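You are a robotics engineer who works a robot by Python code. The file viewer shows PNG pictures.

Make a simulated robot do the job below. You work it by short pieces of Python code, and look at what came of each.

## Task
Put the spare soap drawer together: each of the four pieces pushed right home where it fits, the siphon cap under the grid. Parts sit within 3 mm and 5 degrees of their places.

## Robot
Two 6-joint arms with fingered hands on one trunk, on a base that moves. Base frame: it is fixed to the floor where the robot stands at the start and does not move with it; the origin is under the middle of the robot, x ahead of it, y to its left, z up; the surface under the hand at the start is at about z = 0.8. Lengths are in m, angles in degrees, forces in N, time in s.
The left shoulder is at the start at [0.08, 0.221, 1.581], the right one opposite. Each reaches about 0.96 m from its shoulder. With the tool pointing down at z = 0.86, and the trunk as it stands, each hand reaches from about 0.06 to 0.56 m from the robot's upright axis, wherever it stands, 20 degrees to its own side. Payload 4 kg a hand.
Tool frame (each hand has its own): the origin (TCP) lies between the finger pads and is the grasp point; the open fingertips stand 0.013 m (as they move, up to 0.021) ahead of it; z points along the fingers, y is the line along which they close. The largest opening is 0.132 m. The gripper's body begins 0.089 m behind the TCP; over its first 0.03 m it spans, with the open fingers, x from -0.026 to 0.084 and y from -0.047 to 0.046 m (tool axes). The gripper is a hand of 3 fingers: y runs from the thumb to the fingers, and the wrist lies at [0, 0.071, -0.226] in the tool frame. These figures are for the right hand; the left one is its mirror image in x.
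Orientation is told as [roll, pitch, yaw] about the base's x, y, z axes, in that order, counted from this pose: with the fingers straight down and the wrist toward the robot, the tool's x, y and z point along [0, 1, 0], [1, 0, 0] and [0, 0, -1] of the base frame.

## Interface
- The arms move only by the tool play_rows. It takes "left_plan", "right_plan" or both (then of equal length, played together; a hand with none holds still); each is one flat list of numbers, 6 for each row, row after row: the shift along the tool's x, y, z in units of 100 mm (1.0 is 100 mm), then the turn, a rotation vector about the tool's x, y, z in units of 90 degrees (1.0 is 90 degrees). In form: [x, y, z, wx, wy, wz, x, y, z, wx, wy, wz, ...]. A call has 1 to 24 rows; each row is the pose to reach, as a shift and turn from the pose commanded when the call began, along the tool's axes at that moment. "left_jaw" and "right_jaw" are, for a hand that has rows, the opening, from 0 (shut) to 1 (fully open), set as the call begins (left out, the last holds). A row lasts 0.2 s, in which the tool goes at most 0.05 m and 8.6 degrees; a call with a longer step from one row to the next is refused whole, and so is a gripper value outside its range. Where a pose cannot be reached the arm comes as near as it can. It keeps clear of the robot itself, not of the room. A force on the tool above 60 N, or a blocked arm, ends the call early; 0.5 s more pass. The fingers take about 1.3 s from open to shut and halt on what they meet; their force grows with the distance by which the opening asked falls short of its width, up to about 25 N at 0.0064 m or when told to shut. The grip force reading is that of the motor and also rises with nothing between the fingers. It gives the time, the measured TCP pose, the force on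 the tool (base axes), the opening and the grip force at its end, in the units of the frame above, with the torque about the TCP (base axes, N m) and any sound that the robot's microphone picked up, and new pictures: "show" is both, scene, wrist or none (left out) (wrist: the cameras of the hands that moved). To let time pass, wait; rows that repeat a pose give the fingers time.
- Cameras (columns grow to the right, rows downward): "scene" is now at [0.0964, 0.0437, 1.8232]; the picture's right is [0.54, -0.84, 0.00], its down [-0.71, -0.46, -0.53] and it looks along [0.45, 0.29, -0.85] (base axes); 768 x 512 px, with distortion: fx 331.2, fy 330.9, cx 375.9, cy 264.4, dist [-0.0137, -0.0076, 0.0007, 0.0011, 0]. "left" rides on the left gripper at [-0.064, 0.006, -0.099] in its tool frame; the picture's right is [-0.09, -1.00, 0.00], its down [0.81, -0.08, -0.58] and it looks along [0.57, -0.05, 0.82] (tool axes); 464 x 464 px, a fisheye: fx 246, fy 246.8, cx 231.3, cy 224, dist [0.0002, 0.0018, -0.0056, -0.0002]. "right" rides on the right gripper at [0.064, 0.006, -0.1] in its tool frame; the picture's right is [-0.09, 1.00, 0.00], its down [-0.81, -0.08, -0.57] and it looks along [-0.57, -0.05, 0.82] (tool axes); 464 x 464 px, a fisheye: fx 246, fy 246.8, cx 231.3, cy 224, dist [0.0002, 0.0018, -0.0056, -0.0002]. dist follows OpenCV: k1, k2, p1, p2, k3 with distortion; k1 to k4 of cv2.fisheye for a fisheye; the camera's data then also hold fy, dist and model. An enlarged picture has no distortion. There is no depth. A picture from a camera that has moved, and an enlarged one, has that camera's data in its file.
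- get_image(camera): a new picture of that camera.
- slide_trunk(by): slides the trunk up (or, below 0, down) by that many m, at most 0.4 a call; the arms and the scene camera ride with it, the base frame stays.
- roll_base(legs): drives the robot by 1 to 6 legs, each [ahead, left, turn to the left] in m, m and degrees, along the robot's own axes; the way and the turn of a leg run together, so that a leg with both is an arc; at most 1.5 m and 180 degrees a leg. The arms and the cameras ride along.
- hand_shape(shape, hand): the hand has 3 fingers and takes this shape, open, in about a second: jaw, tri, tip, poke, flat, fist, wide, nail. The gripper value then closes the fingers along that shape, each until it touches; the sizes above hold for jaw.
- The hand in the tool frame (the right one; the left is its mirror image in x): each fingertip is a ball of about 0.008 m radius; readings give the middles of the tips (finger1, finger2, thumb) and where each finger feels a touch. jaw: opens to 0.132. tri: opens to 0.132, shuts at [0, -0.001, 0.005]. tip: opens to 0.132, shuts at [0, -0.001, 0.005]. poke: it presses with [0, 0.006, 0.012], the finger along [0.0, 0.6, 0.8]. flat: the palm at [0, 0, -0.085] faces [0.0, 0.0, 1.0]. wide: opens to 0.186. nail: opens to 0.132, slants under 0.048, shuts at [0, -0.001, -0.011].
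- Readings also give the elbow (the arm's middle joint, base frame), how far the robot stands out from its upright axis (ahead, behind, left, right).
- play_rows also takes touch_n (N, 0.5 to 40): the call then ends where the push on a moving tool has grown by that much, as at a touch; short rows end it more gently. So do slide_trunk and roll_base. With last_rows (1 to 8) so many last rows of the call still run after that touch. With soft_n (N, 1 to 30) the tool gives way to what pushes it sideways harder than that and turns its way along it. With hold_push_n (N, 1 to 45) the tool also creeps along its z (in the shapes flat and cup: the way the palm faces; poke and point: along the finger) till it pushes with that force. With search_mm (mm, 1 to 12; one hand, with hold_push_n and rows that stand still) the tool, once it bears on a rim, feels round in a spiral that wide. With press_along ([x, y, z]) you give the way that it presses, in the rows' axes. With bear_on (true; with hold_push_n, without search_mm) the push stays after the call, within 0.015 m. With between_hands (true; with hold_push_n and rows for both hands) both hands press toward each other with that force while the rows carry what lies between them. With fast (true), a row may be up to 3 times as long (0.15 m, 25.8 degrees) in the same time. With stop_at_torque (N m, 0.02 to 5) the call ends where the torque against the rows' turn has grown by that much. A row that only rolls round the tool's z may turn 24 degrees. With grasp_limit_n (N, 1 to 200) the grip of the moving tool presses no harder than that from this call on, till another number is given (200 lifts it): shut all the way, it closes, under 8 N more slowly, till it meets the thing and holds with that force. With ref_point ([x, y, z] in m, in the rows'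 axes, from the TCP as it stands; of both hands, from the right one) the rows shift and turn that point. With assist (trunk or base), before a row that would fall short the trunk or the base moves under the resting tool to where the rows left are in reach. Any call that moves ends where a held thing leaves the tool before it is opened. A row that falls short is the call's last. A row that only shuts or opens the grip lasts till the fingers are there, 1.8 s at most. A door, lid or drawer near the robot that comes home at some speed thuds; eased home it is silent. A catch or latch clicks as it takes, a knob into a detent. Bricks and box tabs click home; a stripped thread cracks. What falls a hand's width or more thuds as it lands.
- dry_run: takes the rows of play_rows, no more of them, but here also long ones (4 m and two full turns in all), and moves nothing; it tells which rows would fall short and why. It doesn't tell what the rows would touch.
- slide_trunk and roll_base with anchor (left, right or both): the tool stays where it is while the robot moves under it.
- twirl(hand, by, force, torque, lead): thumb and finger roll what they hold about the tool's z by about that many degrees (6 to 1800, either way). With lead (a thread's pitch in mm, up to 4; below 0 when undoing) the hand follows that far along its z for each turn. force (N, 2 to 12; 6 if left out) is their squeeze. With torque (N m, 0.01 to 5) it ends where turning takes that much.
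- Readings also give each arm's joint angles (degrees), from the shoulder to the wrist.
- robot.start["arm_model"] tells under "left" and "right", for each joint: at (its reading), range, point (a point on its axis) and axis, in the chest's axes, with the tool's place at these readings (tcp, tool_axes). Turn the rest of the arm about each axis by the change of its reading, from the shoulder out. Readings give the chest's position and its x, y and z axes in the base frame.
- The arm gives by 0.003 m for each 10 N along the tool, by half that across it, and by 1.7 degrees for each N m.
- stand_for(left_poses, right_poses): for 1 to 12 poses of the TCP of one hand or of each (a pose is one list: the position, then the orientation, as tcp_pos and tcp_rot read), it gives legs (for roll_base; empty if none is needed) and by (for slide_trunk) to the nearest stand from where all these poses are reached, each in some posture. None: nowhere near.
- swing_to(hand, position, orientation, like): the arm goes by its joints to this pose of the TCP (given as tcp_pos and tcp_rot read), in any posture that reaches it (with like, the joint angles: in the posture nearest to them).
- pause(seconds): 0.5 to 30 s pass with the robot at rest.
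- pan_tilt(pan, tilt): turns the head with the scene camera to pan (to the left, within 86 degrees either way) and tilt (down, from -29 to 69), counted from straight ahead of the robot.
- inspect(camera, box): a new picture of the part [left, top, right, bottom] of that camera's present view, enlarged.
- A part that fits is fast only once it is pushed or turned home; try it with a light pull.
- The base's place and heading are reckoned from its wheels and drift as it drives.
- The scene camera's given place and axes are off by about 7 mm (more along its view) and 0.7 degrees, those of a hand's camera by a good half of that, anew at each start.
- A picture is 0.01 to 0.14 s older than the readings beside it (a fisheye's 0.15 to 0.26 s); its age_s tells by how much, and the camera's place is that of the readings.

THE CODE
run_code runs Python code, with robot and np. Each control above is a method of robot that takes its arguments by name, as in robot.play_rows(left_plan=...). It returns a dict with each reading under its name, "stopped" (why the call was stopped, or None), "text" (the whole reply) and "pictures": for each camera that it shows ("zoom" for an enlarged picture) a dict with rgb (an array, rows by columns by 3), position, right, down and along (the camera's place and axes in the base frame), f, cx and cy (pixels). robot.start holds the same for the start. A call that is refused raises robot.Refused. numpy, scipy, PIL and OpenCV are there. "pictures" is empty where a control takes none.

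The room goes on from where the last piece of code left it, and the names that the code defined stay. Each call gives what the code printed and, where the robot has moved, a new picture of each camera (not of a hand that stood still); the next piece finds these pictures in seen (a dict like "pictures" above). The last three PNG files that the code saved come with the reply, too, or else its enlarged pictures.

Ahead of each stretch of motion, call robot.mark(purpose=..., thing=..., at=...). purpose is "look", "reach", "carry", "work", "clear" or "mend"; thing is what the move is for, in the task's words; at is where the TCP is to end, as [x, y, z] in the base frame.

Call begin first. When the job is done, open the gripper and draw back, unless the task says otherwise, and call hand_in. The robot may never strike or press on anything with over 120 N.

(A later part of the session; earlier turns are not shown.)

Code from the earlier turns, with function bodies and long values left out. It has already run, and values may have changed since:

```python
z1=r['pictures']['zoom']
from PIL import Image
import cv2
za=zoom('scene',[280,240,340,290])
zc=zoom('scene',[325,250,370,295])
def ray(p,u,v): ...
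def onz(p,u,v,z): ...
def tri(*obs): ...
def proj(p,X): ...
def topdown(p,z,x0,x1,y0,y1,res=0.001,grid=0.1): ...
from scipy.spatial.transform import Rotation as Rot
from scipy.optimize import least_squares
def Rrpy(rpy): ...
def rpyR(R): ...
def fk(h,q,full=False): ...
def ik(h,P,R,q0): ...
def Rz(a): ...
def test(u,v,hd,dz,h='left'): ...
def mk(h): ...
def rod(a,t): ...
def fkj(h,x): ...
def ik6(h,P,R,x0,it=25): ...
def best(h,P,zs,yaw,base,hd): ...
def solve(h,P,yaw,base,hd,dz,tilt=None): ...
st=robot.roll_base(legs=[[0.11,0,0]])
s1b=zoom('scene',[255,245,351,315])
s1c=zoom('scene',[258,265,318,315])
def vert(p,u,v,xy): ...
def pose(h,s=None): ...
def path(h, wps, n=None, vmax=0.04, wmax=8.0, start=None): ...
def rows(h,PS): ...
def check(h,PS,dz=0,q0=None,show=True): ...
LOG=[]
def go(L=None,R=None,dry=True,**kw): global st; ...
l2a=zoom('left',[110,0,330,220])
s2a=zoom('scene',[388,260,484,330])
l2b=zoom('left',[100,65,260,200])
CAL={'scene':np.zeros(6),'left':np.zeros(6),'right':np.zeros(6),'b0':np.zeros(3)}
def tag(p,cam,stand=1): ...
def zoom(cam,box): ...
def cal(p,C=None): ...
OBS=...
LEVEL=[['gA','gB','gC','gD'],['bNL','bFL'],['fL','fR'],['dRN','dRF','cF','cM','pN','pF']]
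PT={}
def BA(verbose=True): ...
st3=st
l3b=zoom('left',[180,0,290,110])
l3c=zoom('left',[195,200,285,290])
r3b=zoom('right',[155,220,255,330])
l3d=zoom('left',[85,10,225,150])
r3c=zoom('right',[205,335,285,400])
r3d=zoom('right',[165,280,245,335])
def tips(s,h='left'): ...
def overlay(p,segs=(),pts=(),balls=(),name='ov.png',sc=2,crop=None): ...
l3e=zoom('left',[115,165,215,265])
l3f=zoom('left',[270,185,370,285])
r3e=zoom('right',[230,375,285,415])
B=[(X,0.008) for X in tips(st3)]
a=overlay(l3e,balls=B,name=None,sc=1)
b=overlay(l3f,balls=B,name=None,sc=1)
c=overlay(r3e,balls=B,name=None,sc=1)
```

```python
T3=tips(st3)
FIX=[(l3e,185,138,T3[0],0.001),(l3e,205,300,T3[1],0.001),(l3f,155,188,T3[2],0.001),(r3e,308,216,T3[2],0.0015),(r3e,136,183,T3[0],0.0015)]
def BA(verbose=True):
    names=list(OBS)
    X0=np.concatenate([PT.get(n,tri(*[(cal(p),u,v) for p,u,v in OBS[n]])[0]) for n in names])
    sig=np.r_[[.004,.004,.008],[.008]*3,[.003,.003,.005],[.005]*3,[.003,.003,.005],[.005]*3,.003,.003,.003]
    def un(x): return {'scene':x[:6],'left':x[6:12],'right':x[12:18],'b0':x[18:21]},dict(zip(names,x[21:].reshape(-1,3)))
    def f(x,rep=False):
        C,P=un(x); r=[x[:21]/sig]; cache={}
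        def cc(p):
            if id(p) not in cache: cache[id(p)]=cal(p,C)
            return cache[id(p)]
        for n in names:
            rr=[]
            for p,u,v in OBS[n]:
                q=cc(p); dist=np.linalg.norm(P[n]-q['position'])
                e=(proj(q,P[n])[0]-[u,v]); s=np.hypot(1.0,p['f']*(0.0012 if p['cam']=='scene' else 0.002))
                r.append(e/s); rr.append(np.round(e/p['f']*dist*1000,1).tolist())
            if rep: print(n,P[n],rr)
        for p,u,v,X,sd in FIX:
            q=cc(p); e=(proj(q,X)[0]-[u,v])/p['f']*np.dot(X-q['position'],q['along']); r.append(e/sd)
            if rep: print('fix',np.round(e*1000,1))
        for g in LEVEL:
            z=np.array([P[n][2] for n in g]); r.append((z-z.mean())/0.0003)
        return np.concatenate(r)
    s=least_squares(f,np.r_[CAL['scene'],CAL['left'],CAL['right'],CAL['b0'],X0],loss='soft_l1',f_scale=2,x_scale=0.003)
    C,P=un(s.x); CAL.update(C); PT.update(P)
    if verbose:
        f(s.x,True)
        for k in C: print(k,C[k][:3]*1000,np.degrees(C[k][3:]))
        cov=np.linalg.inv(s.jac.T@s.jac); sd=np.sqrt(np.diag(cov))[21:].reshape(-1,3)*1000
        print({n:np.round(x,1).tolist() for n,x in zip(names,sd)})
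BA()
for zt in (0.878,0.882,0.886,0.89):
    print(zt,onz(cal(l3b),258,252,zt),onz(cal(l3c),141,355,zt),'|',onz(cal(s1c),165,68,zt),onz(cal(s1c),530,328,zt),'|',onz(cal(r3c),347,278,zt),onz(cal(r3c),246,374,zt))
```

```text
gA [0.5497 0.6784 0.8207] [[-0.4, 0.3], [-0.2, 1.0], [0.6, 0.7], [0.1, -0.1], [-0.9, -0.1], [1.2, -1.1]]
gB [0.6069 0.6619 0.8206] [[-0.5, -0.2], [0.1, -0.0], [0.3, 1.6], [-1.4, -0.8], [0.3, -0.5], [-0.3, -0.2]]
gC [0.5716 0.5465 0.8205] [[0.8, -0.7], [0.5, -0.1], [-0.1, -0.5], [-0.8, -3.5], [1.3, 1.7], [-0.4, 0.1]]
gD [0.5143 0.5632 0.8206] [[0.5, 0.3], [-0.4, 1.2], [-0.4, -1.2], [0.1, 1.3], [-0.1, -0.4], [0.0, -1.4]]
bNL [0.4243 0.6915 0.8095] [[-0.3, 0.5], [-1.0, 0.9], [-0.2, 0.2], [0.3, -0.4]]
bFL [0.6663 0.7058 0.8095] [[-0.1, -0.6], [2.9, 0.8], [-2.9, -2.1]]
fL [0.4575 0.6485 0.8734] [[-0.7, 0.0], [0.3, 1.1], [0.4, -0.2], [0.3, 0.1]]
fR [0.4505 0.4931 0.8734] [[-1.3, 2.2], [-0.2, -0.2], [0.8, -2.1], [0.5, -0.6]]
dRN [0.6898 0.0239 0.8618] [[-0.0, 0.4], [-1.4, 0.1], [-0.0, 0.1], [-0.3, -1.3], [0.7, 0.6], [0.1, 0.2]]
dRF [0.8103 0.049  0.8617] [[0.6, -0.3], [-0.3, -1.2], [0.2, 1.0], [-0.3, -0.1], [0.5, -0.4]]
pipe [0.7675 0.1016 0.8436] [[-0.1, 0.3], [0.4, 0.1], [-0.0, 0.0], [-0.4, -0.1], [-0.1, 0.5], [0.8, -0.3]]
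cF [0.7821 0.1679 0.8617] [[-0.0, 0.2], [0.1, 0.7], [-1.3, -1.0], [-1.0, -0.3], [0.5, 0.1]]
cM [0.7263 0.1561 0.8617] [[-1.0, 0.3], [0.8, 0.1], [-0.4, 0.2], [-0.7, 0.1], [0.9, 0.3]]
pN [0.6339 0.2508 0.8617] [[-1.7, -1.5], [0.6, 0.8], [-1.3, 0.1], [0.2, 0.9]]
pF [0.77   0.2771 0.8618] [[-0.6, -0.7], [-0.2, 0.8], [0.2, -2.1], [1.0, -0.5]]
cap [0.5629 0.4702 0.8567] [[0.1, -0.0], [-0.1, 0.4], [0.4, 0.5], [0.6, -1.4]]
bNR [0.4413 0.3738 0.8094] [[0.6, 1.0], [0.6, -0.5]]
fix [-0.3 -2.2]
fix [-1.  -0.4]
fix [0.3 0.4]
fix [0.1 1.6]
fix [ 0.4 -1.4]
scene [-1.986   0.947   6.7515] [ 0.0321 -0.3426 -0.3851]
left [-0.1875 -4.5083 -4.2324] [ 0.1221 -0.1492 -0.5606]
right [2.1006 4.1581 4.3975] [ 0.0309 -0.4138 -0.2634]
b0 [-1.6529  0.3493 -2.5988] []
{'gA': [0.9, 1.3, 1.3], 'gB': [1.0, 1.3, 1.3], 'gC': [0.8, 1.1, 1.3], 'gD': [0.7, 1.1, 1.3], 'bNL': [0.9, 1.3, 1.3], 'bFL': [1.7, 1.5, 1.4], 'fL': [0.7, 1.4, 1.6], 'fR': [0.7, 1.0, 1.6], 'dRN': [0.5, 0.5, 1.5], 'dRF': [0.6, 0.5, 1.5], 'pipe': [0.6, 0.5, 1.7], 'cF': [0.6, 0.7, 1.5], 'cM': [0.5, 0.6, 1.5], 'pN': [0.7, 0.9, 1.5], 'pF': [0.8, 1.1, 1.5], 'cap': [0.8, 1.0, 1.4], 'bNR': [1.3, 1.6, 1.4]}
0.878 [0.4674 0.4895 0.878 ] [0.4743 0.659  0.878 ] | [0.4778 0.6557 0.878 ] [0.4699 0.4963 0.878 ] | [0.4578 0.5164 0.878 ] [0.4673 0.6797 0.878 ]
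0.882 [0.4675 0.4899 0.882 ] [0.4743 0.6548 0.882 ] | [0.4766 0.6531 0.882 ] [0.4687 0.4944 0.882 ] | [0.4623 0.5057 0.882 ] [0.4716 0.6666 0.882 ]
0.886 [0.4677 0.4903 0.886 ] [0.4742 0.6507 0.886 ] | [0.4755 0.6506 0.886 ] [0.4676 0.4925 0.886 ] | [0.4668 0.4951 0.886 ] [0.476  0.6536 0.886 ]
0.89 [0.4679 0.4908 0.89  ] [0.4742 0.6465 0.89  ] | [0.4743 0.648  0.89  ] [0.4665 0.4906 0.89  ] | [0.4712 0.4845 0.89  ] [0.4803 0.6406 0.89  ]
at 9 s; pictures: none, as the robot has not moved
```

```python
robot.mark(purpose='reach',thing='drawer front',at=[0.471,0.571,0.8855])
PL=path('left',[[0.471,0.571,0.8855,0,0,-2.4]],n=6)
go(PL,left_jaw=0.26)
def grip(j,n=1,**kw):
    global st
    st=robot.play_rows(left_plan=[0.0]*6*n,left_jaw=j,**kw); LOG.append(st)
    print('\n'.join(l for l in st['text'].split('\n') if not l.startswith(('right','trunk','robot x','stands','chest','head','left_elbow','left_shape'))), st['stopped'])
    return st
if st['stopped'] is None and abs(st['left_wrist_force'][2])<3:
    l4a=zoom('left',[150,120,330,300])
    grip(0.0)
    l4b=zoom('left',[150,120,330,300]); r4a=zoom('right',[230,350,285,405])
```

```text
{'stopped': None, 'time_s': 10.8, 'left_tcp_pos': [0.4725, 0.5722, 0.8841], 'left_tcp_rot': [-0.2, -0.1, -2.2], 'left_wrist_force': [0.4, 0.4, -0.5], 'left_moment': [0.01, 0.0, 0.02], 'left_finger_gap': 0.0356, 'left_gripper_force': 0.0, 'left_joint angles': [45.2, 21.9, 0.0, 51.2, -28.5, -101.2, -45.9]}
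['left_fingertips: [[-0.0115, 0.0243, 0.0046], [0.0127, 0.0246, 0.0045], [0.0004, -0.0267, 0.0037]]', "left joints allow a turn about the tool's z of: [120.0, -230.0]"]
time_s: 12.4
left_tcp_pos: [0.471, 0.5724, 0.8847]
left_tcp_rot: [-0.2, -0.1, -2.3]
left_wrist_force: [0.0, 0.8, -0.4]
left_mean force: [-0.04, 0.05, 0.38]
left_moment: [0.01, 0.02, 0.0]
left_finger_gap: 0.0136
left_gripper_force: 25.2
left_fingertips: [[-0.0121, 0.0102, 0.0038], [0.0125, 0.0101, 0.0033], [-0.0001, -0.0168, 0.0043]]
left_touch: [[-0.0104, 0.005, 0.0051], [0.0115, 0.0045, 0.0043], [-0.0004, -0.0179, 0.0129]]
left_joint angles: [45.2, 22.0, 0.0, 51.0, -28.5, -101.0, -45.8]
left joints allow a turn about the tool's z of: [120.0, -230.0] None
at 12 s; pictures: scene, left, 050_zoom.png, 052_zoom.png, 053_zoom.png
```

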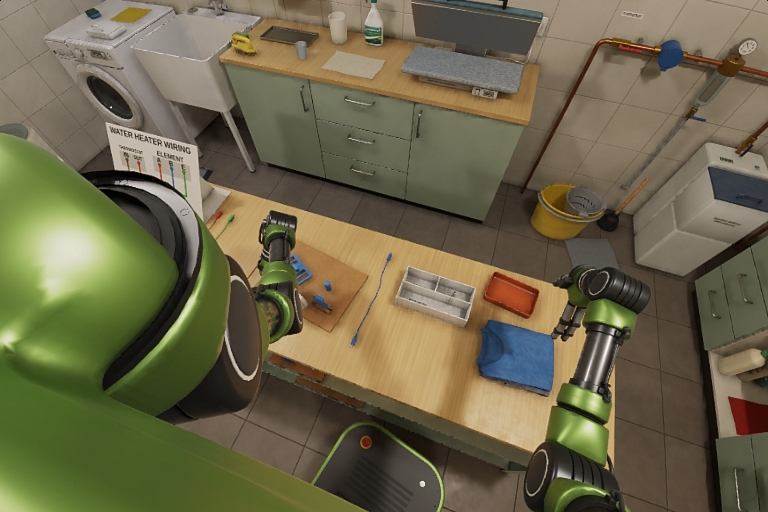

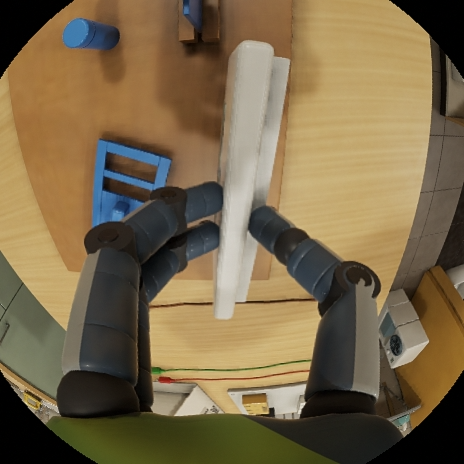

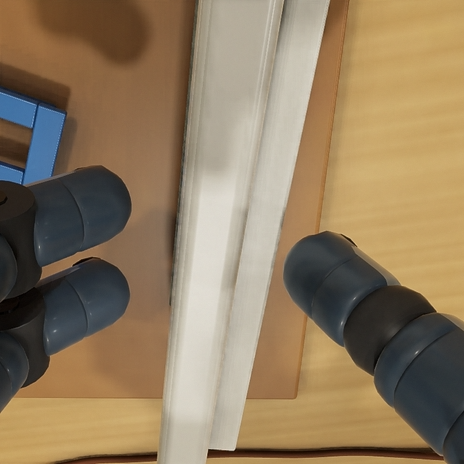

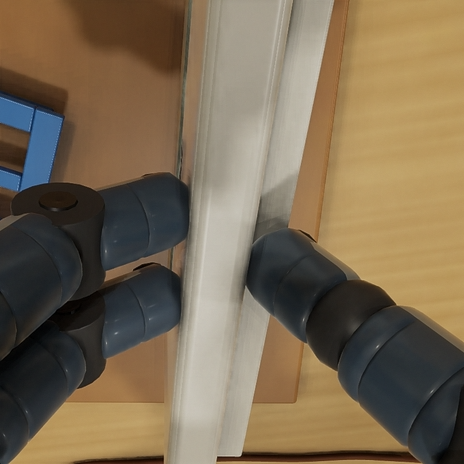

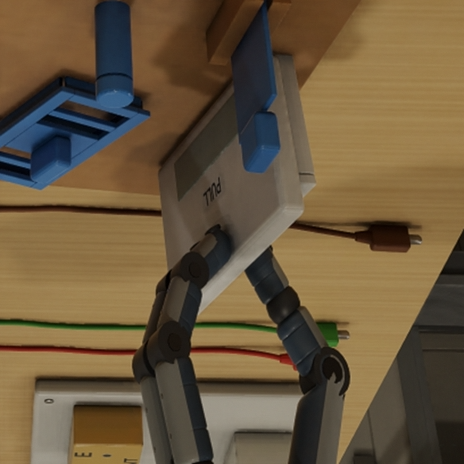

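```python
st4=st
print('divider knob',tri((cal(r3c),323,232),(cal(s1b),508,377),(cal(zc),307,250)))
def tl(tau,az,yaw): return [tau*np.sin(np.radians(az-yaw)),-tau*np.cos(np.radians(az-yaw)),yaw]
W=[[0.472,0.573,0.92,0,0,-2.3],[0.505,0.575,0.965]+tl(6,48,6),[0.60,0.48,0.975]+tl(9,33,45),[0.68,0.34,0.968]+tl(2,14,88),[0.699,0.279,0.960,0,0,101.5]]
PL=path('left',W,vmax=0.025,wmax=7.5); print(len(PL))
x=check('left',PL)
for p in PL:
    R=Rrpy(p[3:]); B_=np.array([p[:3]+R@[a,b,0.076] for a in np.linspace(-.085,.085,9) for b in(-0.025,0.006)])
    print(round(B_[:,2].min(),3),end=' ')
print()
check('left',[np.array([0.699,0.279,z,0,0,101.5]) for z in(0.94,0.9,0.875)],q0=x)
check('left',[np.array([0.699,0.279,z,0,0,101.5]) for z in(0.96,0.9,0.875)],q0=x,dz=-0.06)
```

```text
divider knob (array([0.4981, 0.4471, 0.884 ]), [0.2, 1.6, 1.5])
22
[ 0.471  0.573  0.896 -0.177 -0.033 -2.3  ] [  45.   22.   54.  -29. -103.  -47.] 0.0 12
[ 0.472  0.573  0.916 -0.044 -0.    -2.3  ] [  45.   21.   59.  -29. -107.  -49.] 0.0 8
[ 0.478  0.574  0.937  0.999 -0.838 -1.099] [  45.   20.   64.  -29. -110.  -49.] 0.0 5
[ 0.493  0.575  0.957  3.195 -3.11   2.691] [  44.   19.   69.  -28. -113.  -45.] 0.0 2
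[ 0.508  0.575  0.966  3.988 -4.718  7.044] [  43.   20.   69.  -25. -115.  -40.] 0.0 0
[ 0.524  0.568  0.969  3.393 -5.766 12.179] [  42.   22.   67.  -21. -117.  -33.] 0.0 -2
[ 0.54   0.555  0.971  2.243 -6.74  18.355] [  41.   23.   66.  -16. -119.  -26.] 0.0 -4
[ 0.556  0.537  0.973  0.839 -7.585 25.178] [  40.   23.   66.   -9. -120.  -16.] 0.0 -5
[ 0.572  0.517  0.974 -0.515 -8.247 32.255] [  38.   23.   67.   -3. -121.   -7.] 0.0 -6
[ 0.588  0.497  0.975 -1.518 -8.671 39.191] [  36.   22.   68.    3. -121.    4.] 0.0 -6
[ 0.601  0.478  0.975 -1.873 -8.799 45.596] [  34.   22.   68.    9. -120.   13.] 0.0 -5
[ 0.614  0.461  0.975 -1.886 -8.348 51.721] [  32.   22.   68.   13. -119.   22.] 0.0 -4
[ 0.626  0.443  0.974 -1.897 -7.299 57.857] [  30.   23.   67.   18. -117.   31.] 0.0 -2
[ 0.638  0.424  0.973 -1.906 -5.869 63.947] [  29.   23.   66.   23. -115.   40.] 0.0 0
[ 0.649  0.405  0.972 -1.913 -4.274 69.931] [  27.   24.   65.   27. -113.   47.] 0.0 2
[ 0.66   0.385  0.971 -1.918 -2.729 75.749] [  25.   24.   64.   31. -110.   55.] 0.0 5
[ 0.669  0.365  0.97  -1.921 -1.45  81.344] [  24.   24.   64.   34. -106.   61.] 0.0 9
[ 0.678  0.345  0.968 -1.922 -0.654 86.656] [  22.   23.   64.   37. -102.   67.] 0.0 13
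[ 0.686  0.325  0.967 -1.737 -0.344 91.627] [ 20.  22.  65.  38. -98.  73.] 0.0 17
[ 0.692  0.304  0.964 -1.055 -0.116 96.266] [ 18.  22.  66.  39. -94.  79.] 0.0 21
[ 0.697  0.287  0.961 -0.349 -0.014 99.789] [ 16.  21.  66.  40. -91.  83.] 0.0 24
[  0.699   0.279   0.96    0.      0.    101.5  ] [ 15.  21.  66.  40. -90.  86.] 0.0 25
0.82 0.84 0.859 0.875 0.882 0.886 0.889 0.893 0.895 0.894 0.893 0.893 0.893 0.893 0.892 0.891 0.89 0.889 0.888 0.886 0.885 0.884 
[  0.699   0.279   0.94    0.      0.    101.5  ] [ 15.  22.  61.  40. -87.  83.] 0.0 28
[  0.699   0.279   0.9     0.      0.    101.5  ] [ 15.  25.  50.  41. -80.  78.] 0.0 35
[  0.699   0.279   0.875   0.      0.    101.5  ] [ 15.  28.  40.  42. -75.  73.] 0.0 25
[  0.699   0.279   0.96    0.      0.    101.5  ] [ 15.  20.  77.  40. -98.  92.] 0.0 17
[  0.699   0.279   0.9     0.      0.    101.5  ] [ 15.  21.  66.  40. -90.  86.] 0.0 25
[  0.699   0.279   0.875   0.      0.    101.5  ] [ 15.  22.  60.  40. -86.  83.] 0.0 29
at 12 s; pictures: none, as the robot has not moved
```

```python
W=[[0.472,0.573,0.918,0,0,-2.3],[0.512,0.578,0.956]+tl(8,48,7),[0.61,0.49,0.962]+tl(14,33,45),[0.682,0.34,0.962]+tl(3,14,88),[0.699,0.279,0.960,0,0,101.5]]
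PL=path('left',W,vmax=0.025,wmax=7.5); print(len(PL))
x=check('left',PL[3:14:2])
for p in PL:
    R=Rrpy(p[3:]); B_=np.array([p[:3]+R@[a,b,0.076] for a in np.linspace(-.085,.085,9) for b in(-0.025,0.006)])
    print(round(B_[:,2].min(),3),end=' ')
robot.mark(purpose='carry',thing='drawer front',at=[0.699,0.279,0.88])
go(PL)
st5=st
s5a=zoom('scene',[375,235,465,320]); r5a=zoom('right',[150,290,260,400]); l5a=zoom('left',[140,20,380,330])
```

```text
22
[ 0.5    0.577  0.951  4.402 -4.408  3.835] [  44.   19.   67.  -27. -111.  -42.] 0.0 4
[ 0.535  0.571  0.958  4.217 -8.408 14.054] [  42.   22.   65.  -19. -113.  -30.] 0.0 2
[  0.57    0.541   0.961   0.514 -11.63   27.1  ] [  40.   23.   65.   -7. -115.  -14.] 0.0 0
[  0.601   0.502   0.962  -2.612 -13.535  40.677] [  36.   21.   67.    5. -115.    5.] 0.0 0
[  0.625   0.467   0.962  -2.91  -12.77   52.775] [  32.   21.   67.   13. -113.   22.] 0.0 2
[ 0.646  0.429  0.962 -2.907 -8.877 64.515] [  28.   23.   65.   21. -111.   39.] 0.0 4
0.82 0.84 0.856 0.867 0.871 0.874 0.877 0.881 0.88 0.879 0.878 0.878 0.878 0.879 0.879 0.88 0.881 0.881 0.882 0.883 0.884 0.884 {'stopped': None, 'time_s': 17.4, 'left_tcp_pos': [0.6973, 0.2785, 0.9586], 'left_tcp_rot': [0.0, 0.0, 101.4], 'left_wrist_force': [0.9, -0.1, -1.5], 'left_moment': [0.0, -0.01, 0.03], 'left_finger_gap': 0.0129, 'left_gripper_force': 25.3, 'left_joint angles': [14.5, 20.3, 0.0, 66.8, 39.8, -89.6, 85.7]}
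['left_fingertips: [[-0.0119, 0.0098, 0.0052], [0.0119, 0.0105, 0.0051], [0.0011, -0.0152, 0.0022]]', 'left_touch: [[-0.0105, 0.0055, 0.0044], [0.0127, 0.0048, 0.0047], [0.0003, -0.0099, 0.0041]]', "left joints allow a turn about the tool's z of: [80.0, -80.0]"]
at 17 s; pictures: scene, left, 057_zoom.png, 058_zoom.png, 059_zoom.png
```

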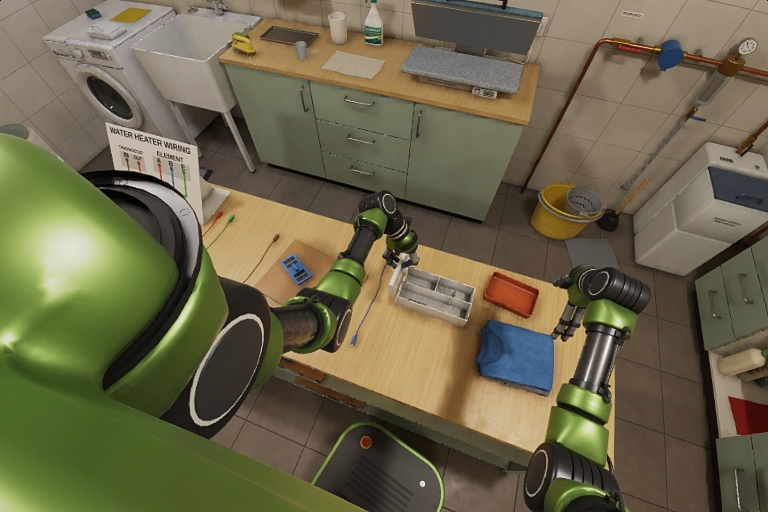

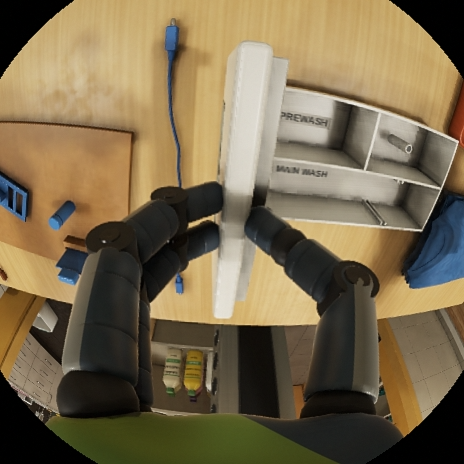

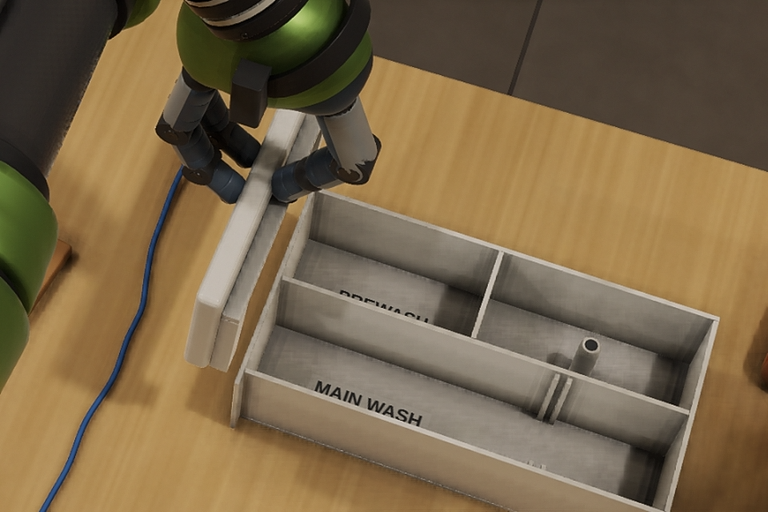

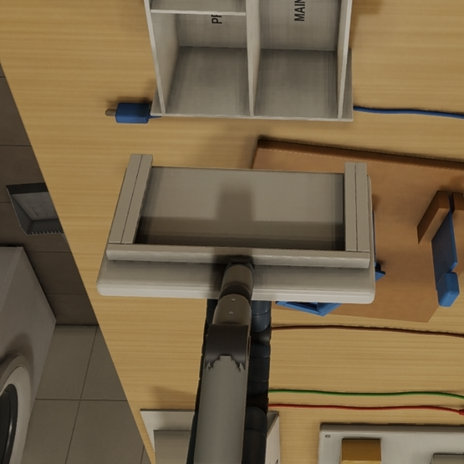

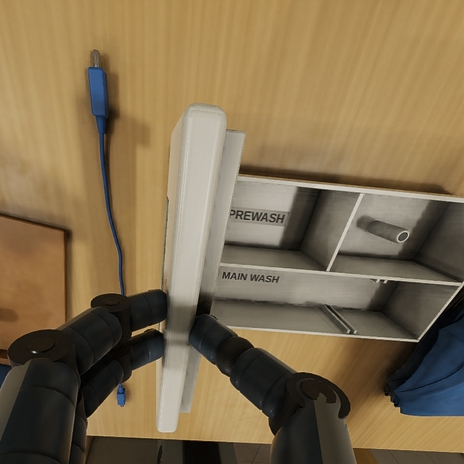

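```python
s5b=zoom('scene',[380,278,416,310]); r5b=zoom('right',[158,312,252,368]); l5b=zoom('left',[205,30,305,130])
```

```text
at 17 s; pictures: 061_zoom.png, 062_zoom.png, 063_zoom.png
```

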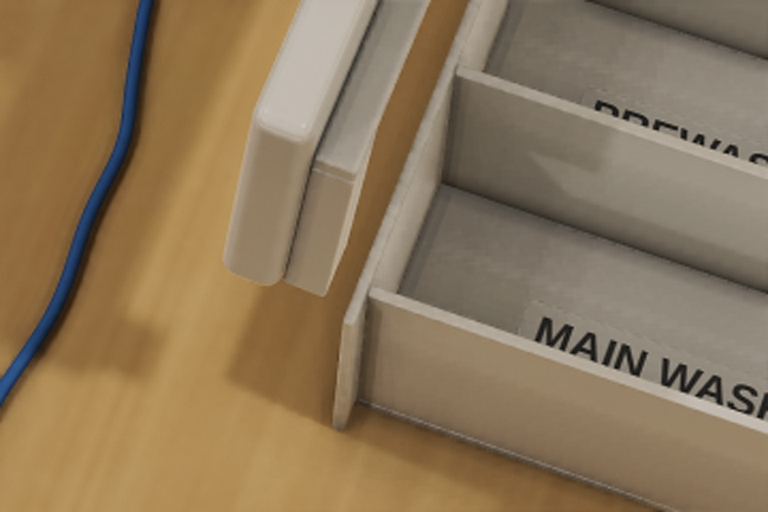

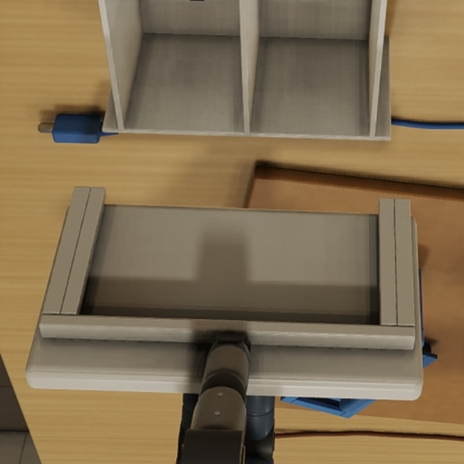

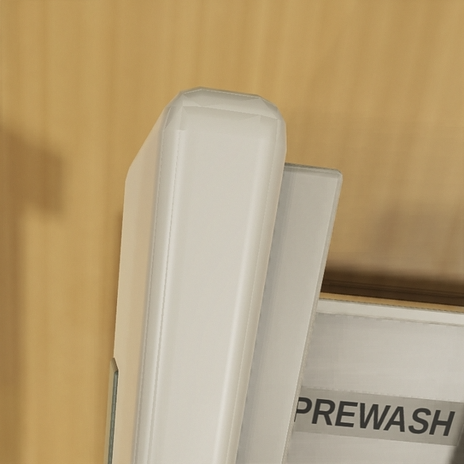

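```python
from scipy.sparse import lil_matrix
PAR={};PRI={}
def par(n,v,sd=None):
    v=np.atleast_1d(np.array(v,float)); PAR[n]=v.copy(); PRI[n]=(v.copy(),np.broadcast_to(np.array(1.0 if sd is None else sd,float),v.shape).copy())
for k,sg in (('scene',[.004,.004,.008,.008,.008,.008]),('left',[.003,.003,.005,.005,.005,.005]),('right',[.003,.003,.005,.005,.005,.005])):
    par(k,np.zeros(6),sg); PAR[k]=CAL[k].copy()
par('b0',np.zeros(3),.003); PAR['b0']=CAL['b0'].copy()
def skey(p):
    k='e_'+p['cam']+str(np.round(p['position'],4).tolist())
    if k not in PAR: par(k,np.zeros(6),[.0006]*3+[.0018]*3)
    return k
def cal(p,C=None):
    C=C or PAR; c=C[p['cam']]+C[skey(p)] if skey(p) in C else C[p['cam']]
    if '_M' not in p:
        U,_,Vt=np.linalg.svd(np.array([p['right'],p['down'],p['along']]).T); p['_M']=U@Vt
    M=p['_M']; o=np.array(p['position'])+M@c[:3]; M=M@Rot.from_rotvec(c[3:]).as_matrix()
    if p['stand']==0:
        b=C['b0']; Rb=Rz(np.degrees(b[2])); o=Rb@o+[b[0],b[1],0]; M=Rb@M
    q=dict(p); q.update(position=o,right=M[:,0],down=M[:,1],along=M[:,2]); return q
def bodyR(v): return rod([0,0,1],v[5])@rod([0,1,0],v[4])@rod([1,0,0],v[3])
class D(dict):
    def __missing__(s,k): return s.C['d_'+k][0]
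def local(expr,C):
    d=D(); d.C=C; return np.array(eval(expr,{},d),float)
def world(body,expr,C=None):
    C=C or PAR
    if body is None: return C['p_'+expr]
    v=C[body]; return v[:3]+bodyR(v)@(local(expr,C) if isinstance(expr,str) else np.array(expr))
OB=[]   # (picture,u,v,body,expr,sigma px)
def ob(p,body,*L,sd=1.2):
    skey(p)
    for e,u,v in L: OB.append((p,u,v,body,e,sd))
def dim(**k):
    for n,v in k.items(): par('d_'+n,v[0] if isinstance(v,tuple) else v,v[1] if isinstance(v,tuple) else 0.01)
import re
def deps(o):
    p,u,v,b,e,sd=o; d=[p['cam'],skey(p)]+(['b0'] if p['stand']==0 else [])
    if b is None: return d+['p_'+e]
    return d+[b]+(['d_'+n for n in re.findall('[A-Za-z]\w*',e)] if isinstance(e,str) else [])
EXTRA=[]  # (function(C)->residuals, names)
def fit(rep=None,free=None):
    names=[n for n in PAR if free is None or free(n)]; off=np.cumsum([0]+[len(PAR[n]) for n in names]); sl={n:slice(off[i],off[i+1]) for i,n in enumerate(names)}
    obs=[o for o in OB if any(d in sl for d in deps(o))]
    def un(x): C=dict(PAR); C.update({n:x[sl[n]] for n in names}); return C
    def f(x):
        C=un(x); r=[(C[n]-PRI[n][0])/PRI[n][1] for n in names]; cc={}
        for p,u,v,b,e,sd in obs:
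            if id(p) not in cc: cc[id(p)]=cal(p,C)
            e_=(proj(cc[id(p)],world(b,e,C))[0]-[u,v])/sd; r.append(e_/(1+(e_/3)**2)**0.25)
        for g,_ in EXTRA: r.append(np.atleast_1d(g(C)))
        return np.concatenate(r)
    x0=np.concatenate([PAR[n] for n in names]); m=len(f(x0)); Sp=lil_matrix((m,len(x0)),dtype=int); Sp.setdiag(1); k=len(x0)
    for o in obs:
        for d in deps(o):
            if d in sl: Sp[k:k+2,sl[d]]=1
        k+=2
    for g,ns in EXTRA:
        n_=len(np.atleast_1d(g(PAR)))
        for d in ns:
            if d in sl: Sp[k:k+n_,sl[d]]=1
        k+=n_
    from scipy.optimize._numdiff import approx_derivative,group_columns
    gr=group_columns(Sp.tocsr()); x=x0
    for it in range(25):
        r=f(x); J=approx_derivative(f,x,abs_step=1e-7,method='2-point',f0=r,sparsity=(Sp.tocsr(),gr)).toarray()
        dx=-np.linalg.solve(J.T@J,J.T@r); x=x+dx
        if np.abs(dx).max()<2e-5: break
    PAR.update({n:x[sl[n]] for n in names}); cov=np.linalg.inv(J.T@J); SD.update({n:np.sqrt(np.diag(cov))[sl[n]] for n in names})
    print('iters',it,'rms',np.sqrt(np.mean(r[len(x):]**2)).round(2))
    nm={id(v):k for k,v in globals().items() if isinstance(v,dict) and 'rgb' in v and k not in('p','q')}
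    for p,u,v,b,e,sd in obs:
        er=proj(cal(p),world(b,e))[0]-[u,v]
        if np.abs(er).max()>2.2*sd or (rep and b in rep): print('  ',nm.get(id(p)),b,e,np.round(er,1))
SD={}
def show(*bs):
    for b in bs: print(b,PAR[b][:3],np.degrees(PAR[b][3:]).round(2),'sd',(SD[b][:3]*1000).round(1),np.degrees(SD[b][3:]).round(2))
def dims(): print({n[2:]:(round(PAR[n][0]*1000,1),round(float(SD[n][0])*1000,1)) for n in PAR if n.startswith('d_') and n in SD}.__repr__().replace('np.float64',''))
# free points
for n in ('gA','gB','gC','gD','bNL','bFL','bNR','cap'):
    par('p_'+n,PT[n],0.05)
    for p,u,v in OBS[n]: ob(p,None,(n,u,v),sd=1.5 if n[0]!='b' else 2)
EXTRA.append((lambda C:np.diff([C['p_'+n][2] for n in('gA','gB','gC','gD')])/.0003,['p_gA','p_gB','p_gC','p_gD']))
EXTRA.append((lambda C:np.diff([C['p_'+n][2] for n in('bNL','bFL','bNR')])/.0003,['p_bNL','p_bFL','p_bNR']))
par('W',np.zeros(6),1e-6)
for p,u,v,X,sd in FIX: ob(p,'W',(tuple(X),u,v),sd=10 if p['cam']=='left' else 3)
# drawer: X to the rear, Y to the far side, origin on the top edge of the plate's outer face
par('D',[0.702,0.264,0.8617,0,0,np.radians(-78.5)],[.05,.05,.05,.001,.001,.1])
dim(L=.233,Wd=.0615,Wp=.0695,tp=.004,tw=.003,Hd=.06,xc=.11,ym=.002,xp=.172,yp=.031,zp=.018,xs=.168)
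for n,e in (('dRN','L,-Wd,0'),('dRF','L,Wd,0'),('pipe','xp,yp,-zp'),('cF','xc,Wd-tw,0'),('cM','xc,ym+tw/2,0')):
    for p,u,v in OBS[n]: ob(p,'D',(e,u,v))
ob(r3d,'D',('0,-Wp,0',413,332),('0,Wp,0',55,320),('tp,-Wp,-Hd',412,203),('tp,ym,0',234,321),('tp,-Wd+tw/2,0',391,326),('tp,Wd-tw/2,0',78,317))
ob(r3b,'D',('L,-Wd,-Hd',379,19),('L,Wd,-Hd',100,6),('L-tw,ym,0',227,99))
ob(s2a,'D',('L,-Wd,-Hd',584,494),('tp,ym,0',146,155),('tp,-Wd+tw/2,0',102,267),('tp,Wd-tw/2,0',187,48),('L-tw,ym,0',639,319),('tp/2,-Wp,-Hd',85,336),('tp/2,Wp,0',190,32),('tp/2,-Wp,0',90,282))
ob(s5a,'D',('L,Wd,0',719,318),('xp,yp,-zp',591,345),('xc,Wd-tw,0',501,252),('xc,ym+tw/2,0',474,338),('tp,ym,0',283,278),('tp,-Wd+tw/2,0',245,371),('L-tw,ym,0',689,412))
ob(s5b,'D',('tp,ym,0',458,71),('tp,-Wd+tw/2,0',370,292),('0,-Wp,0',344,318),('tp,-Wp,0',357,323),('0,-Wp,-Hd',333,427),('tp,-Wp,-Hd',345,431),sd=1.8)
ob(r5b,'D',('0,-Wp,0',390,141),('0,Wp,0',104,132),('tp,-Wp,-Hd',389,37),('tp,ym,0',247,132),('tp,-Wd+tw/2,0',373,136),('tp,Wd-tw/2,0',122,129))
ob(l5a,'D',('xp,yp,-zp',403,237),('xc,Wd-tw,0',362,194),('xc,ym+tw/2,0',328,270),('L,-Wd,0',419,342))
# front: X to its back, origin at the middle of the back face's foot
dim(Lr=.078,Ls=.0705,Li=.063,Df=.012,Ht=.062,Hu=.058)
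par('F0',[0.466,0.57,0.8095,0,0,np.radians(177.6)],[.05,.05,.05,.002,.002,.1])
par('F5',[0.70,0.272,0.884,0,0,np.radians(-78.5)],[.05,.05,.05,.2,.2,.2])
for n,e in (('fL','Df,-Lr,Ht'),('fR','Df,Lr,Ht')):
    for p,u,v in OBS[n]: ob(p,'F0',(e,u,v),sd=2)
ob(za,'F0',('Df,Lr,0',519,470),('0,Lr,0',537,451),sd=2); ob(s1c,'F0',('Df,Lr,0',533,467),('0,Lr,0',553,446),sd=2)
ob(r5b,'F5',('Df,Lr,0',76,186),('Df,Ls,0',90,187),('Df,Li,0',105,188),('Df,-Li,0',379,199),('Df,-Ls,0',394,199),('Df,-Lr,0',409,200),('Df,Lr,Hu',41,315),('Df,-Lr,Hu',415,327),('Df,Ls,Hu',61,315),('Df,-Ls,Hu',397,326),('Df,Li,Hu',78,315),('Df,-Li,Hu',380,325))
ob(s5b,'F5',('Df,-Lr,0',325,296),('0,-Lr,0',284,281),('Df,-Lr,Ht',357,176),('0,-Lr,Ht',314,164),('Df,-Lr,Hu',354,184),sd=1.8)
ob(l5b,'F5',('Df,Lr,Ht',342,172),sd=2); ob(l5a,'F5',('Df,Lr,Ht',245,132),('Df,-Lr,Ht',191,413))
import time;t0=time.time()
fit(rep=['F5']); show('D','F0','F5','scene','left','right'); dims(); print(time.time()-t0)
def rel(A,B):
    RA=bodyR(PAR[A]); return RA.T@(PAR[B][:3]-PAR[A][:3])*1000, Rot.from_matrix(RA.T@bodyR(PAR[B])).as_rotvec(degrees=True)
print(rel('D','F5'))
```

```text
code28:39: SyntaxWarning: invalid escape sequence '\w'
  return d+[b]+(['d_'+n for n in re.findall('[A-Za-z]\w*',e)] if isinstance(e,str) else [])
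iters 8 rms 0.54
   r5b F5 Df,Lr,0 [-1.8  1.2]
   r5b F5 Df,Ls,0 [1.  0.8]
   r5b F5 Df,Li,0 [1.3 0.3]
   r5b F5 Df,-Li,0 [-0.1 -0.6]
   r5b F5 Df,-Ls,0 [-0.1 -0. ]
   r5b F5 Df,-Lr,0 [ 1.4 -0.4]
   r5b F5 Df,Lr,Hu [ 0.4 -1. ]
   r5b F5 Df,-Lr,Hu [ 0.3 -0.4]
   r5b F5 Df,Ls,Hu [-0.9 -0.3]
   r5b F5 Df,-Ls,Hu [ 0. -0.]
   r5b F5 Df,Li,Hu [-0.9  0.2]
   r5b F5 Df,-Li,Hu [0.3 0.4]
   s5b F5 Df,-Lr,0 [-0.7  1. ]
   s5b F5 0,-Lr,0 [0.9 0.7]
   s5b F5 Df,-Lr,Ht [-1.1  1.3]
   s5b F5 0,-Lr,Ht [ 0.4 -2.6]
   s5b F5 Df,-Lr,Hu [ 0.6 -1.9]
   l5b F5 Df,Lr,Ht [-0.3  0.2]
   l5a F5 Df,Lr,Ht [0.7 0.1]
   l5a F5 Df,-Lr,Ht [-0.5 -1.5]
D [0.7014 0.2642 0.8606] [ -0.01  -0.01 -78.06] sd [0.4 0.6 0.9] [0.05 0.05 0.08]
F0 [0.4626 0.5706 0.8129] [ -0.03  -0.03 177.  ] sd [0.6 0.7 1.1] [0.11 0.11 0.17]
F5 [0.6987 0.2747 0.8887] [ -0.05   4.08 -78.61] sd [0.4 0.6 1. ] [0.17 0.36 0.22]
scene [-0.0024 -0.0015  0.007 ] [-0.16 -0.32 -0.41] sd [2.4 2.5 1.5] [0.14 0.13 0.09]
left [-0.0002 -0.0039 -0.0034] [ 0.37 -0.2  -0.14] sd [0.7 0.8 0.9] [0.16 0.14 0.12]
right [0.0007 0.0028 0.006 ] [-0.09 -0.26 -0.13] sd [0.7 0.9 1. ] [0.1  0.1  0.09]
{'L': ((232.4), 0.5), 'Wd': ((61.7), 0.2), 'Wp': ((69.2), 0.2), 'tp': ((3.3), 0.3), 'tw': ((3.0), 0.2), 'Hd': ((56.3), 0.4), 'xc': ((111.2), 0.4), 'ym': ((0.2), 0.2), 'xp': ((172.8), 0.5), 'yp': ((30.5), 0.3), 'zp': ((17.8), 0.5), 'xs': ((168.0), 10.0), 'Lr': ((78.0), 0.2), 'Ls': ((70.3), 0.3), 'Li': ((63.2), 0.3), 'Df': ((9.2), 0.3), 'Ht': ((58.9), 0.6), 'Hu': ((56.7), 0.4)}
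7.657435655593872
(array([-10.9241,  -0.5253,  28.1032]), array([-0.0248,  4.0882, -0.5382]))
at 17 s; pictures: none, as the robot has not moved
```

```python
def segs(b,*polys,col=(255,0,0)):
    out=[]
    for pl in polys:
        P=[world(b,e) for e in pl]; out+=[(P[i],P[i+1],col) for i in range(len(P)-1)]
    return out
sg=segs('F0',['Df,-Lr,0','Df,-Li,0','0,-Li,0'],['Df,-Ls,0','0,-Ls,0'],['Df,-Li,0','Df,-Li,Hu'])
pts=[world('F0','%f,-Li,0'%x) for x in(0,0.003,0.006)]
a=overlay(za,sg,pts,name=None,sc=5,crop=[160,170,260,270]); b=overlay(s1c,sg,pts,name=None,sc=5,crop=[160,155,260,255])
a0=overlay(za,name=None,sc=5,crop=[160,170,260,270]); b0=overlay(s1c,name=None,sc=5,crop=[160,155,260,255])
g=lambda im:(255*(im/255.)**0.6).astype(np.uint8)
Image.fromarray(g(np.vstack([np.hstack([a,b]),np.hstack([a0,b0])]))).save('ov.png')
print(PAR['p_bNL'],PAR['p_gA'],PAR['p_cap'])
```

```text
[0.4246 0.6907 0.8096] [0.5489 0.6768 0.8216] [0.5616 0.4695 0.8565]
at 17 s; pictures: ov.png
```

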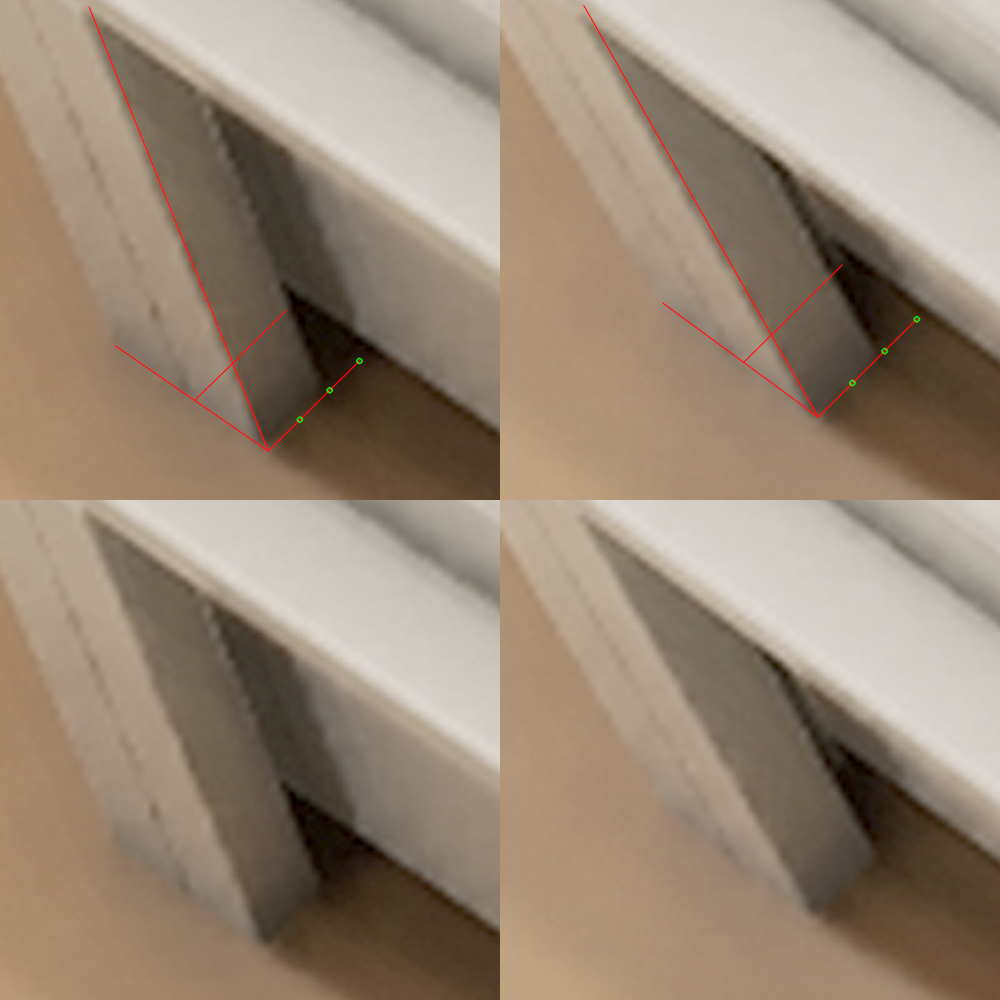

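```python
def inbody(p,u,v,b,axis,val):
    o,d=ray(cal(p),u,v); R=bodyR(PAR[b]); o=R.T@(o-PAR[b][:3]); d=R.T@d
    return (o+d*(val-o[axis])/d[axis])*1000
Ht=PAR['d_Ht'][0]
for p,n in((l2b,'l2b'),(l3b,'l3b'),(l2a,'l2a')): print(n,'cam',bodyR(PAR['F0']).T@(cal(p)['position']-PAR['F0'][:3])*1000)
for v in (50,200,350):
    row=l2b['rgb'][v,315:430].mean(1); print(v,np.round(row).astype(int).tolist())
im=np.hstack([overlay(l2b,name=None,sc=5,crop=[310,330,410,430]),overlay(l5b,name=None,sc=2,crop=[110,70,360,320])]); Image.fromarray(im).save('ov.png')
```

```text
l2b cam [  3.4995  15.7475 264.2165]
l3b cam [-13.5892  63.9111 213.014 ]
l2a cam [  3.4995  15.7475 264.2165]
50 [82, 81, 80, 80, 81, 80, 78, 79, 79, 78, 77, 77, 77, 79, 72, 112, 153, 144, 157, 162, 171, 167, 160, 166, 173, 174, 176, 178, 178, 179, 176, 176, 175, 175, 175, 174, 173, 173, 172, 172, 172, 170, 169, 170, 169, 169, 167, 168, 167, 167, 167, 165, 166, 165, 165, 162, 161, 163, 158, 158, 161, 149, 145, 136, 132, 134, 142, 117, 44, 55, 70, 84, 91, 103, 109, 129, 143, 145, 151, 154, 153, 155, 157, 158, 159, 160, 160, 161, 161, 162, 162, 164, 164, 164, 166, 168, 170, 173, 171, 174, 177, 157, 71, 58, 65, 65, 64, 63, 66, 65, 64, 68, 67, 68, 68]
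200 [82, 81, 79, 81, 82, 79, 80, 80, 81, 76, 90, 140, 145, 157, 165, 174, 169, 166, 174, 176, 179, 180, 183, 183, 181, 183, 182, 181, 182, 182, 181, 182, 181, 181, 181, 182, 182, 181, 182, 182, 182, 181, 182, 182, 182, 181, 180, 187, 186, 181, 189, 176, 168, 159, 161, 155, 141, 62, 67, 92, 117, 125, 135, 146, 150, 154, 162, 165, 166, 164, 169, 172, 172, 172, 171, 172, 171, 172, 173, 172, 175, 175, 176, 179, 183, 186, 177, 76, 70, 75, 74, 75, 77, 78, 77, 78, 79, 80, 80, 81, 81, 83, 81, 81, 82, 82, 83, 84, 86, 87, 89, 92, 94, 96, 97]
350 [113, 112, 111, 111, 113, 109, 130, 146, 157, 165, 173, 169, 170, 178, 179, 183, 189, 188, 189, 189, 190, 190, 189, 189, 188, 189, 189, 190, 191, 190, 191, 191, 190, 190, 192, 189, 184, 183, 183, 181, 182, 176, 173, 165, 160, 146, 69, 72, 128, 153, 157, 167, 173, 175, 175, 179, 180, 182, 183, 183, 185, 184, 183, 184, 186, 186, 188, 188, 190, 188, 183, 177, 104, 104, 105, 105, 106, 106, 106, 105, 106, 106, 106, 107, 107, 108, 107, 108, 108, 109, 111, 112, 112, 117, 120, 120, 121, 122, 123, 123, 123, 121, 123, 122, 122, 120, 120, 121, 123, 122, 124, 123, 124, 123, 123]
at 17 s; pictures: ov.png
```

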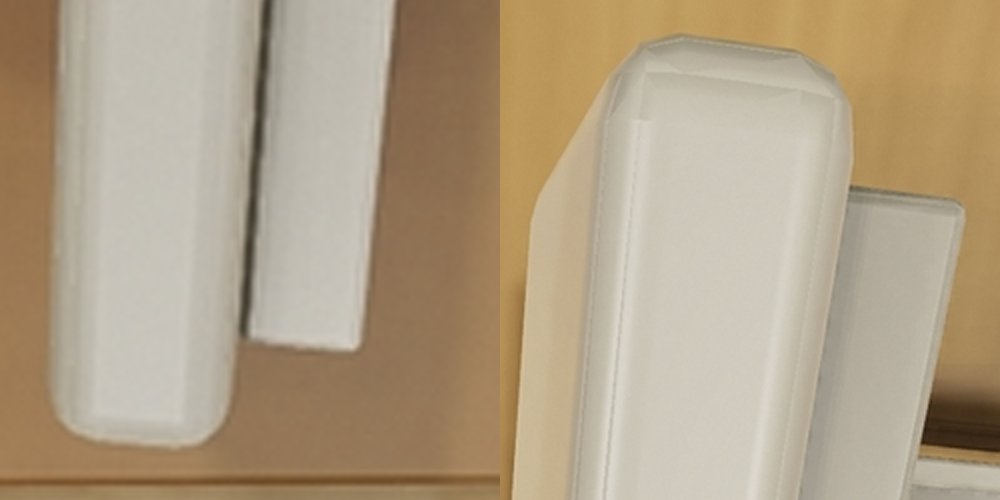

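```python
for v,(f_,j_,e_) in ((50,(329.6,382.3,416.5)),(200,(324.9,371.4,401.5)),(350,(320.7,360.5,386.6))):
    print(v,'front',inbody(l2b,f_,v,'F0',2,Ht+0.013),'junction',inbody(l2b,j_,v,'F0',2,Ht),'edge',inbody(l2b,e_,v,'F0',2,Ht))
print('l5b front bottom edge',inbody(l5b,123,200,'F5',2,0.001),'front top',inbody(l5b,150,250,'F5',2,Ht+0.013),'back top',inbody(l5b,272,250,'F5',2,Ht+0.013),'ledge',inbody(l5b,328,250,'F5',2,Ht))
print('r5b back bottom edge',inbody(r5b,240,208,'F5',0,-0.002),inbody(r5b,240,208,'F5',2,0.0), 'junction',inbody(r5b,120,341,'F5',2,Ht),'top',inbody(r5b,120,392,'F5',0,-0.004))
P5,R5=pose('left',st5); print('tips in F5',(tips(st5)-PAR['F5'][:3])@bodyR(PAR['F5'])*1000)
print('touch in F5',(P5+np.array(st5['left_touch'])@R5.T-PAR['F5'][:3])@bodyR(PAR['F5'])*1000)
```

```text
50 front [-14.6798  29.7073  71.9323] junction [-0.5943 32.1282 58.9323] edge [ 9.3402 33.0864 58.9323]
200 front [-14.8241  -6.8629  71.9323] junction [-0.7046 -6.9008 58.9323] edge [ 9.233  -5.9362 58.9323]
350 front [-14.8347 -54.9839  71.9323] junction [ -0.8498 -58.2758  58.9323] edge [  9.1301 -57.2991  58.9323]
l5b front bottom edge [-14.7669  75.5477   1.    ] front top [-14.5141  67.9978  71.9323] back top [-0.7063 69.264  71.9323] ledge [ 9.4109 70.1703 58.9323]
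r5b back bottom edge [-2.      1.4415  0.1612] [-2.2569  1.459   0.    ] junction [-5.5026 45.9257 58.9323] top [-4.     41.7648 79.098 ]
tips in F5 [[-18.3297  11.2484  63.5416]
 [-19.0328 -12.5517  63.5706]
 [  6.3947  -1.7535  68.3015]]
touch in F5 [[-14.0973   9.8479  64.6443]
 [-13.3757 -13.3519  64.3745]
 [  1.2433  -0.952   66.0299]]
at 17 s; pictures: none, as the robot has not moved
```

```python
def T(P,R): M=np.eye(4);M[:3,:3]=R;M[:3,3]=P;return M
def TB(b): return T(PAR[b][:3],bodyR(PAR[b]))
def target(held,s,xyz,rot=(0,0,0),ref='D'):
    M=TB(ref)@T(np.array(xyz),Rot.from_rotvec(rot,degrees=True).as_matrix())@np.linalg.inv(TB(held))@T(*pose('left',s))
    return np.r_[M[:3,3],rpyR(M[:3,:3])]
def predict(held,s,new,s2,sd=[.02,.02,.02,.1,.1,.1]):
    M=T(*pose('left',s2))@np.linalg.inv(T(*pose('left',s)))@TB(held)
    par(new,np.r_[M[:3,3],Rot.from_matrix(M[:3,:3]).as_euler('xyz')],sd)
tg=target('F5',st5,[0.0009,0,0.005]); print(tg)
go(path('left',[tg],n=5))
st6=st; predict('F5',st5,'F6',st6); print(rel('D','F6'))
s6b=zoom('scene',[384,278,420,310]); r6b=zoom('right',[160,308,250,356]); l6b=zoom('left',[205,30,305,130])
```

```text
[  0.6991   0.2719   0.935   -0.0438   4.088  101.9374]
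{'stopped': None, 'time_s': 18.8, 'left_tcp_pos': [0.6995, 0.2711, 0.9343], 'left_tcp_rot': [-0.1, 3.7, 101.9], 'left_wrist_force': [-0.2, 0.1, -0.8], 'left_moment': [-0.01, 0.01, 0.04], 'left_finger_gap': 0.013, 'left_gripper_force': 24.5, 'left_joint angles': [15.5, 21.4, 0.0, 60.0, 43.8, -86.0, 81.3]}
['left_fingertips: [[-0.0119, 0.0098, 0.0052], [0.0115, 0.0106, 0.0048], [0.0011, -0.0152, 0.0022]]', 'left_touch: [[-0.0108, 0.005, 0.0052], [0.0124, 0.0052, 0.0046], [0.0007, -0.0096, 0.0038]]', "left joints allow a turn about the tool's z of: [270.0, -80.0]"]
(array([1.2637, 0.2534, 4.2041]), array([ 0.0562,  0.388 , -0.0335]))
at 19 s; pictures: scene, left, 066_zoom.png, 067_zoom.png, 068_zoom.png
```

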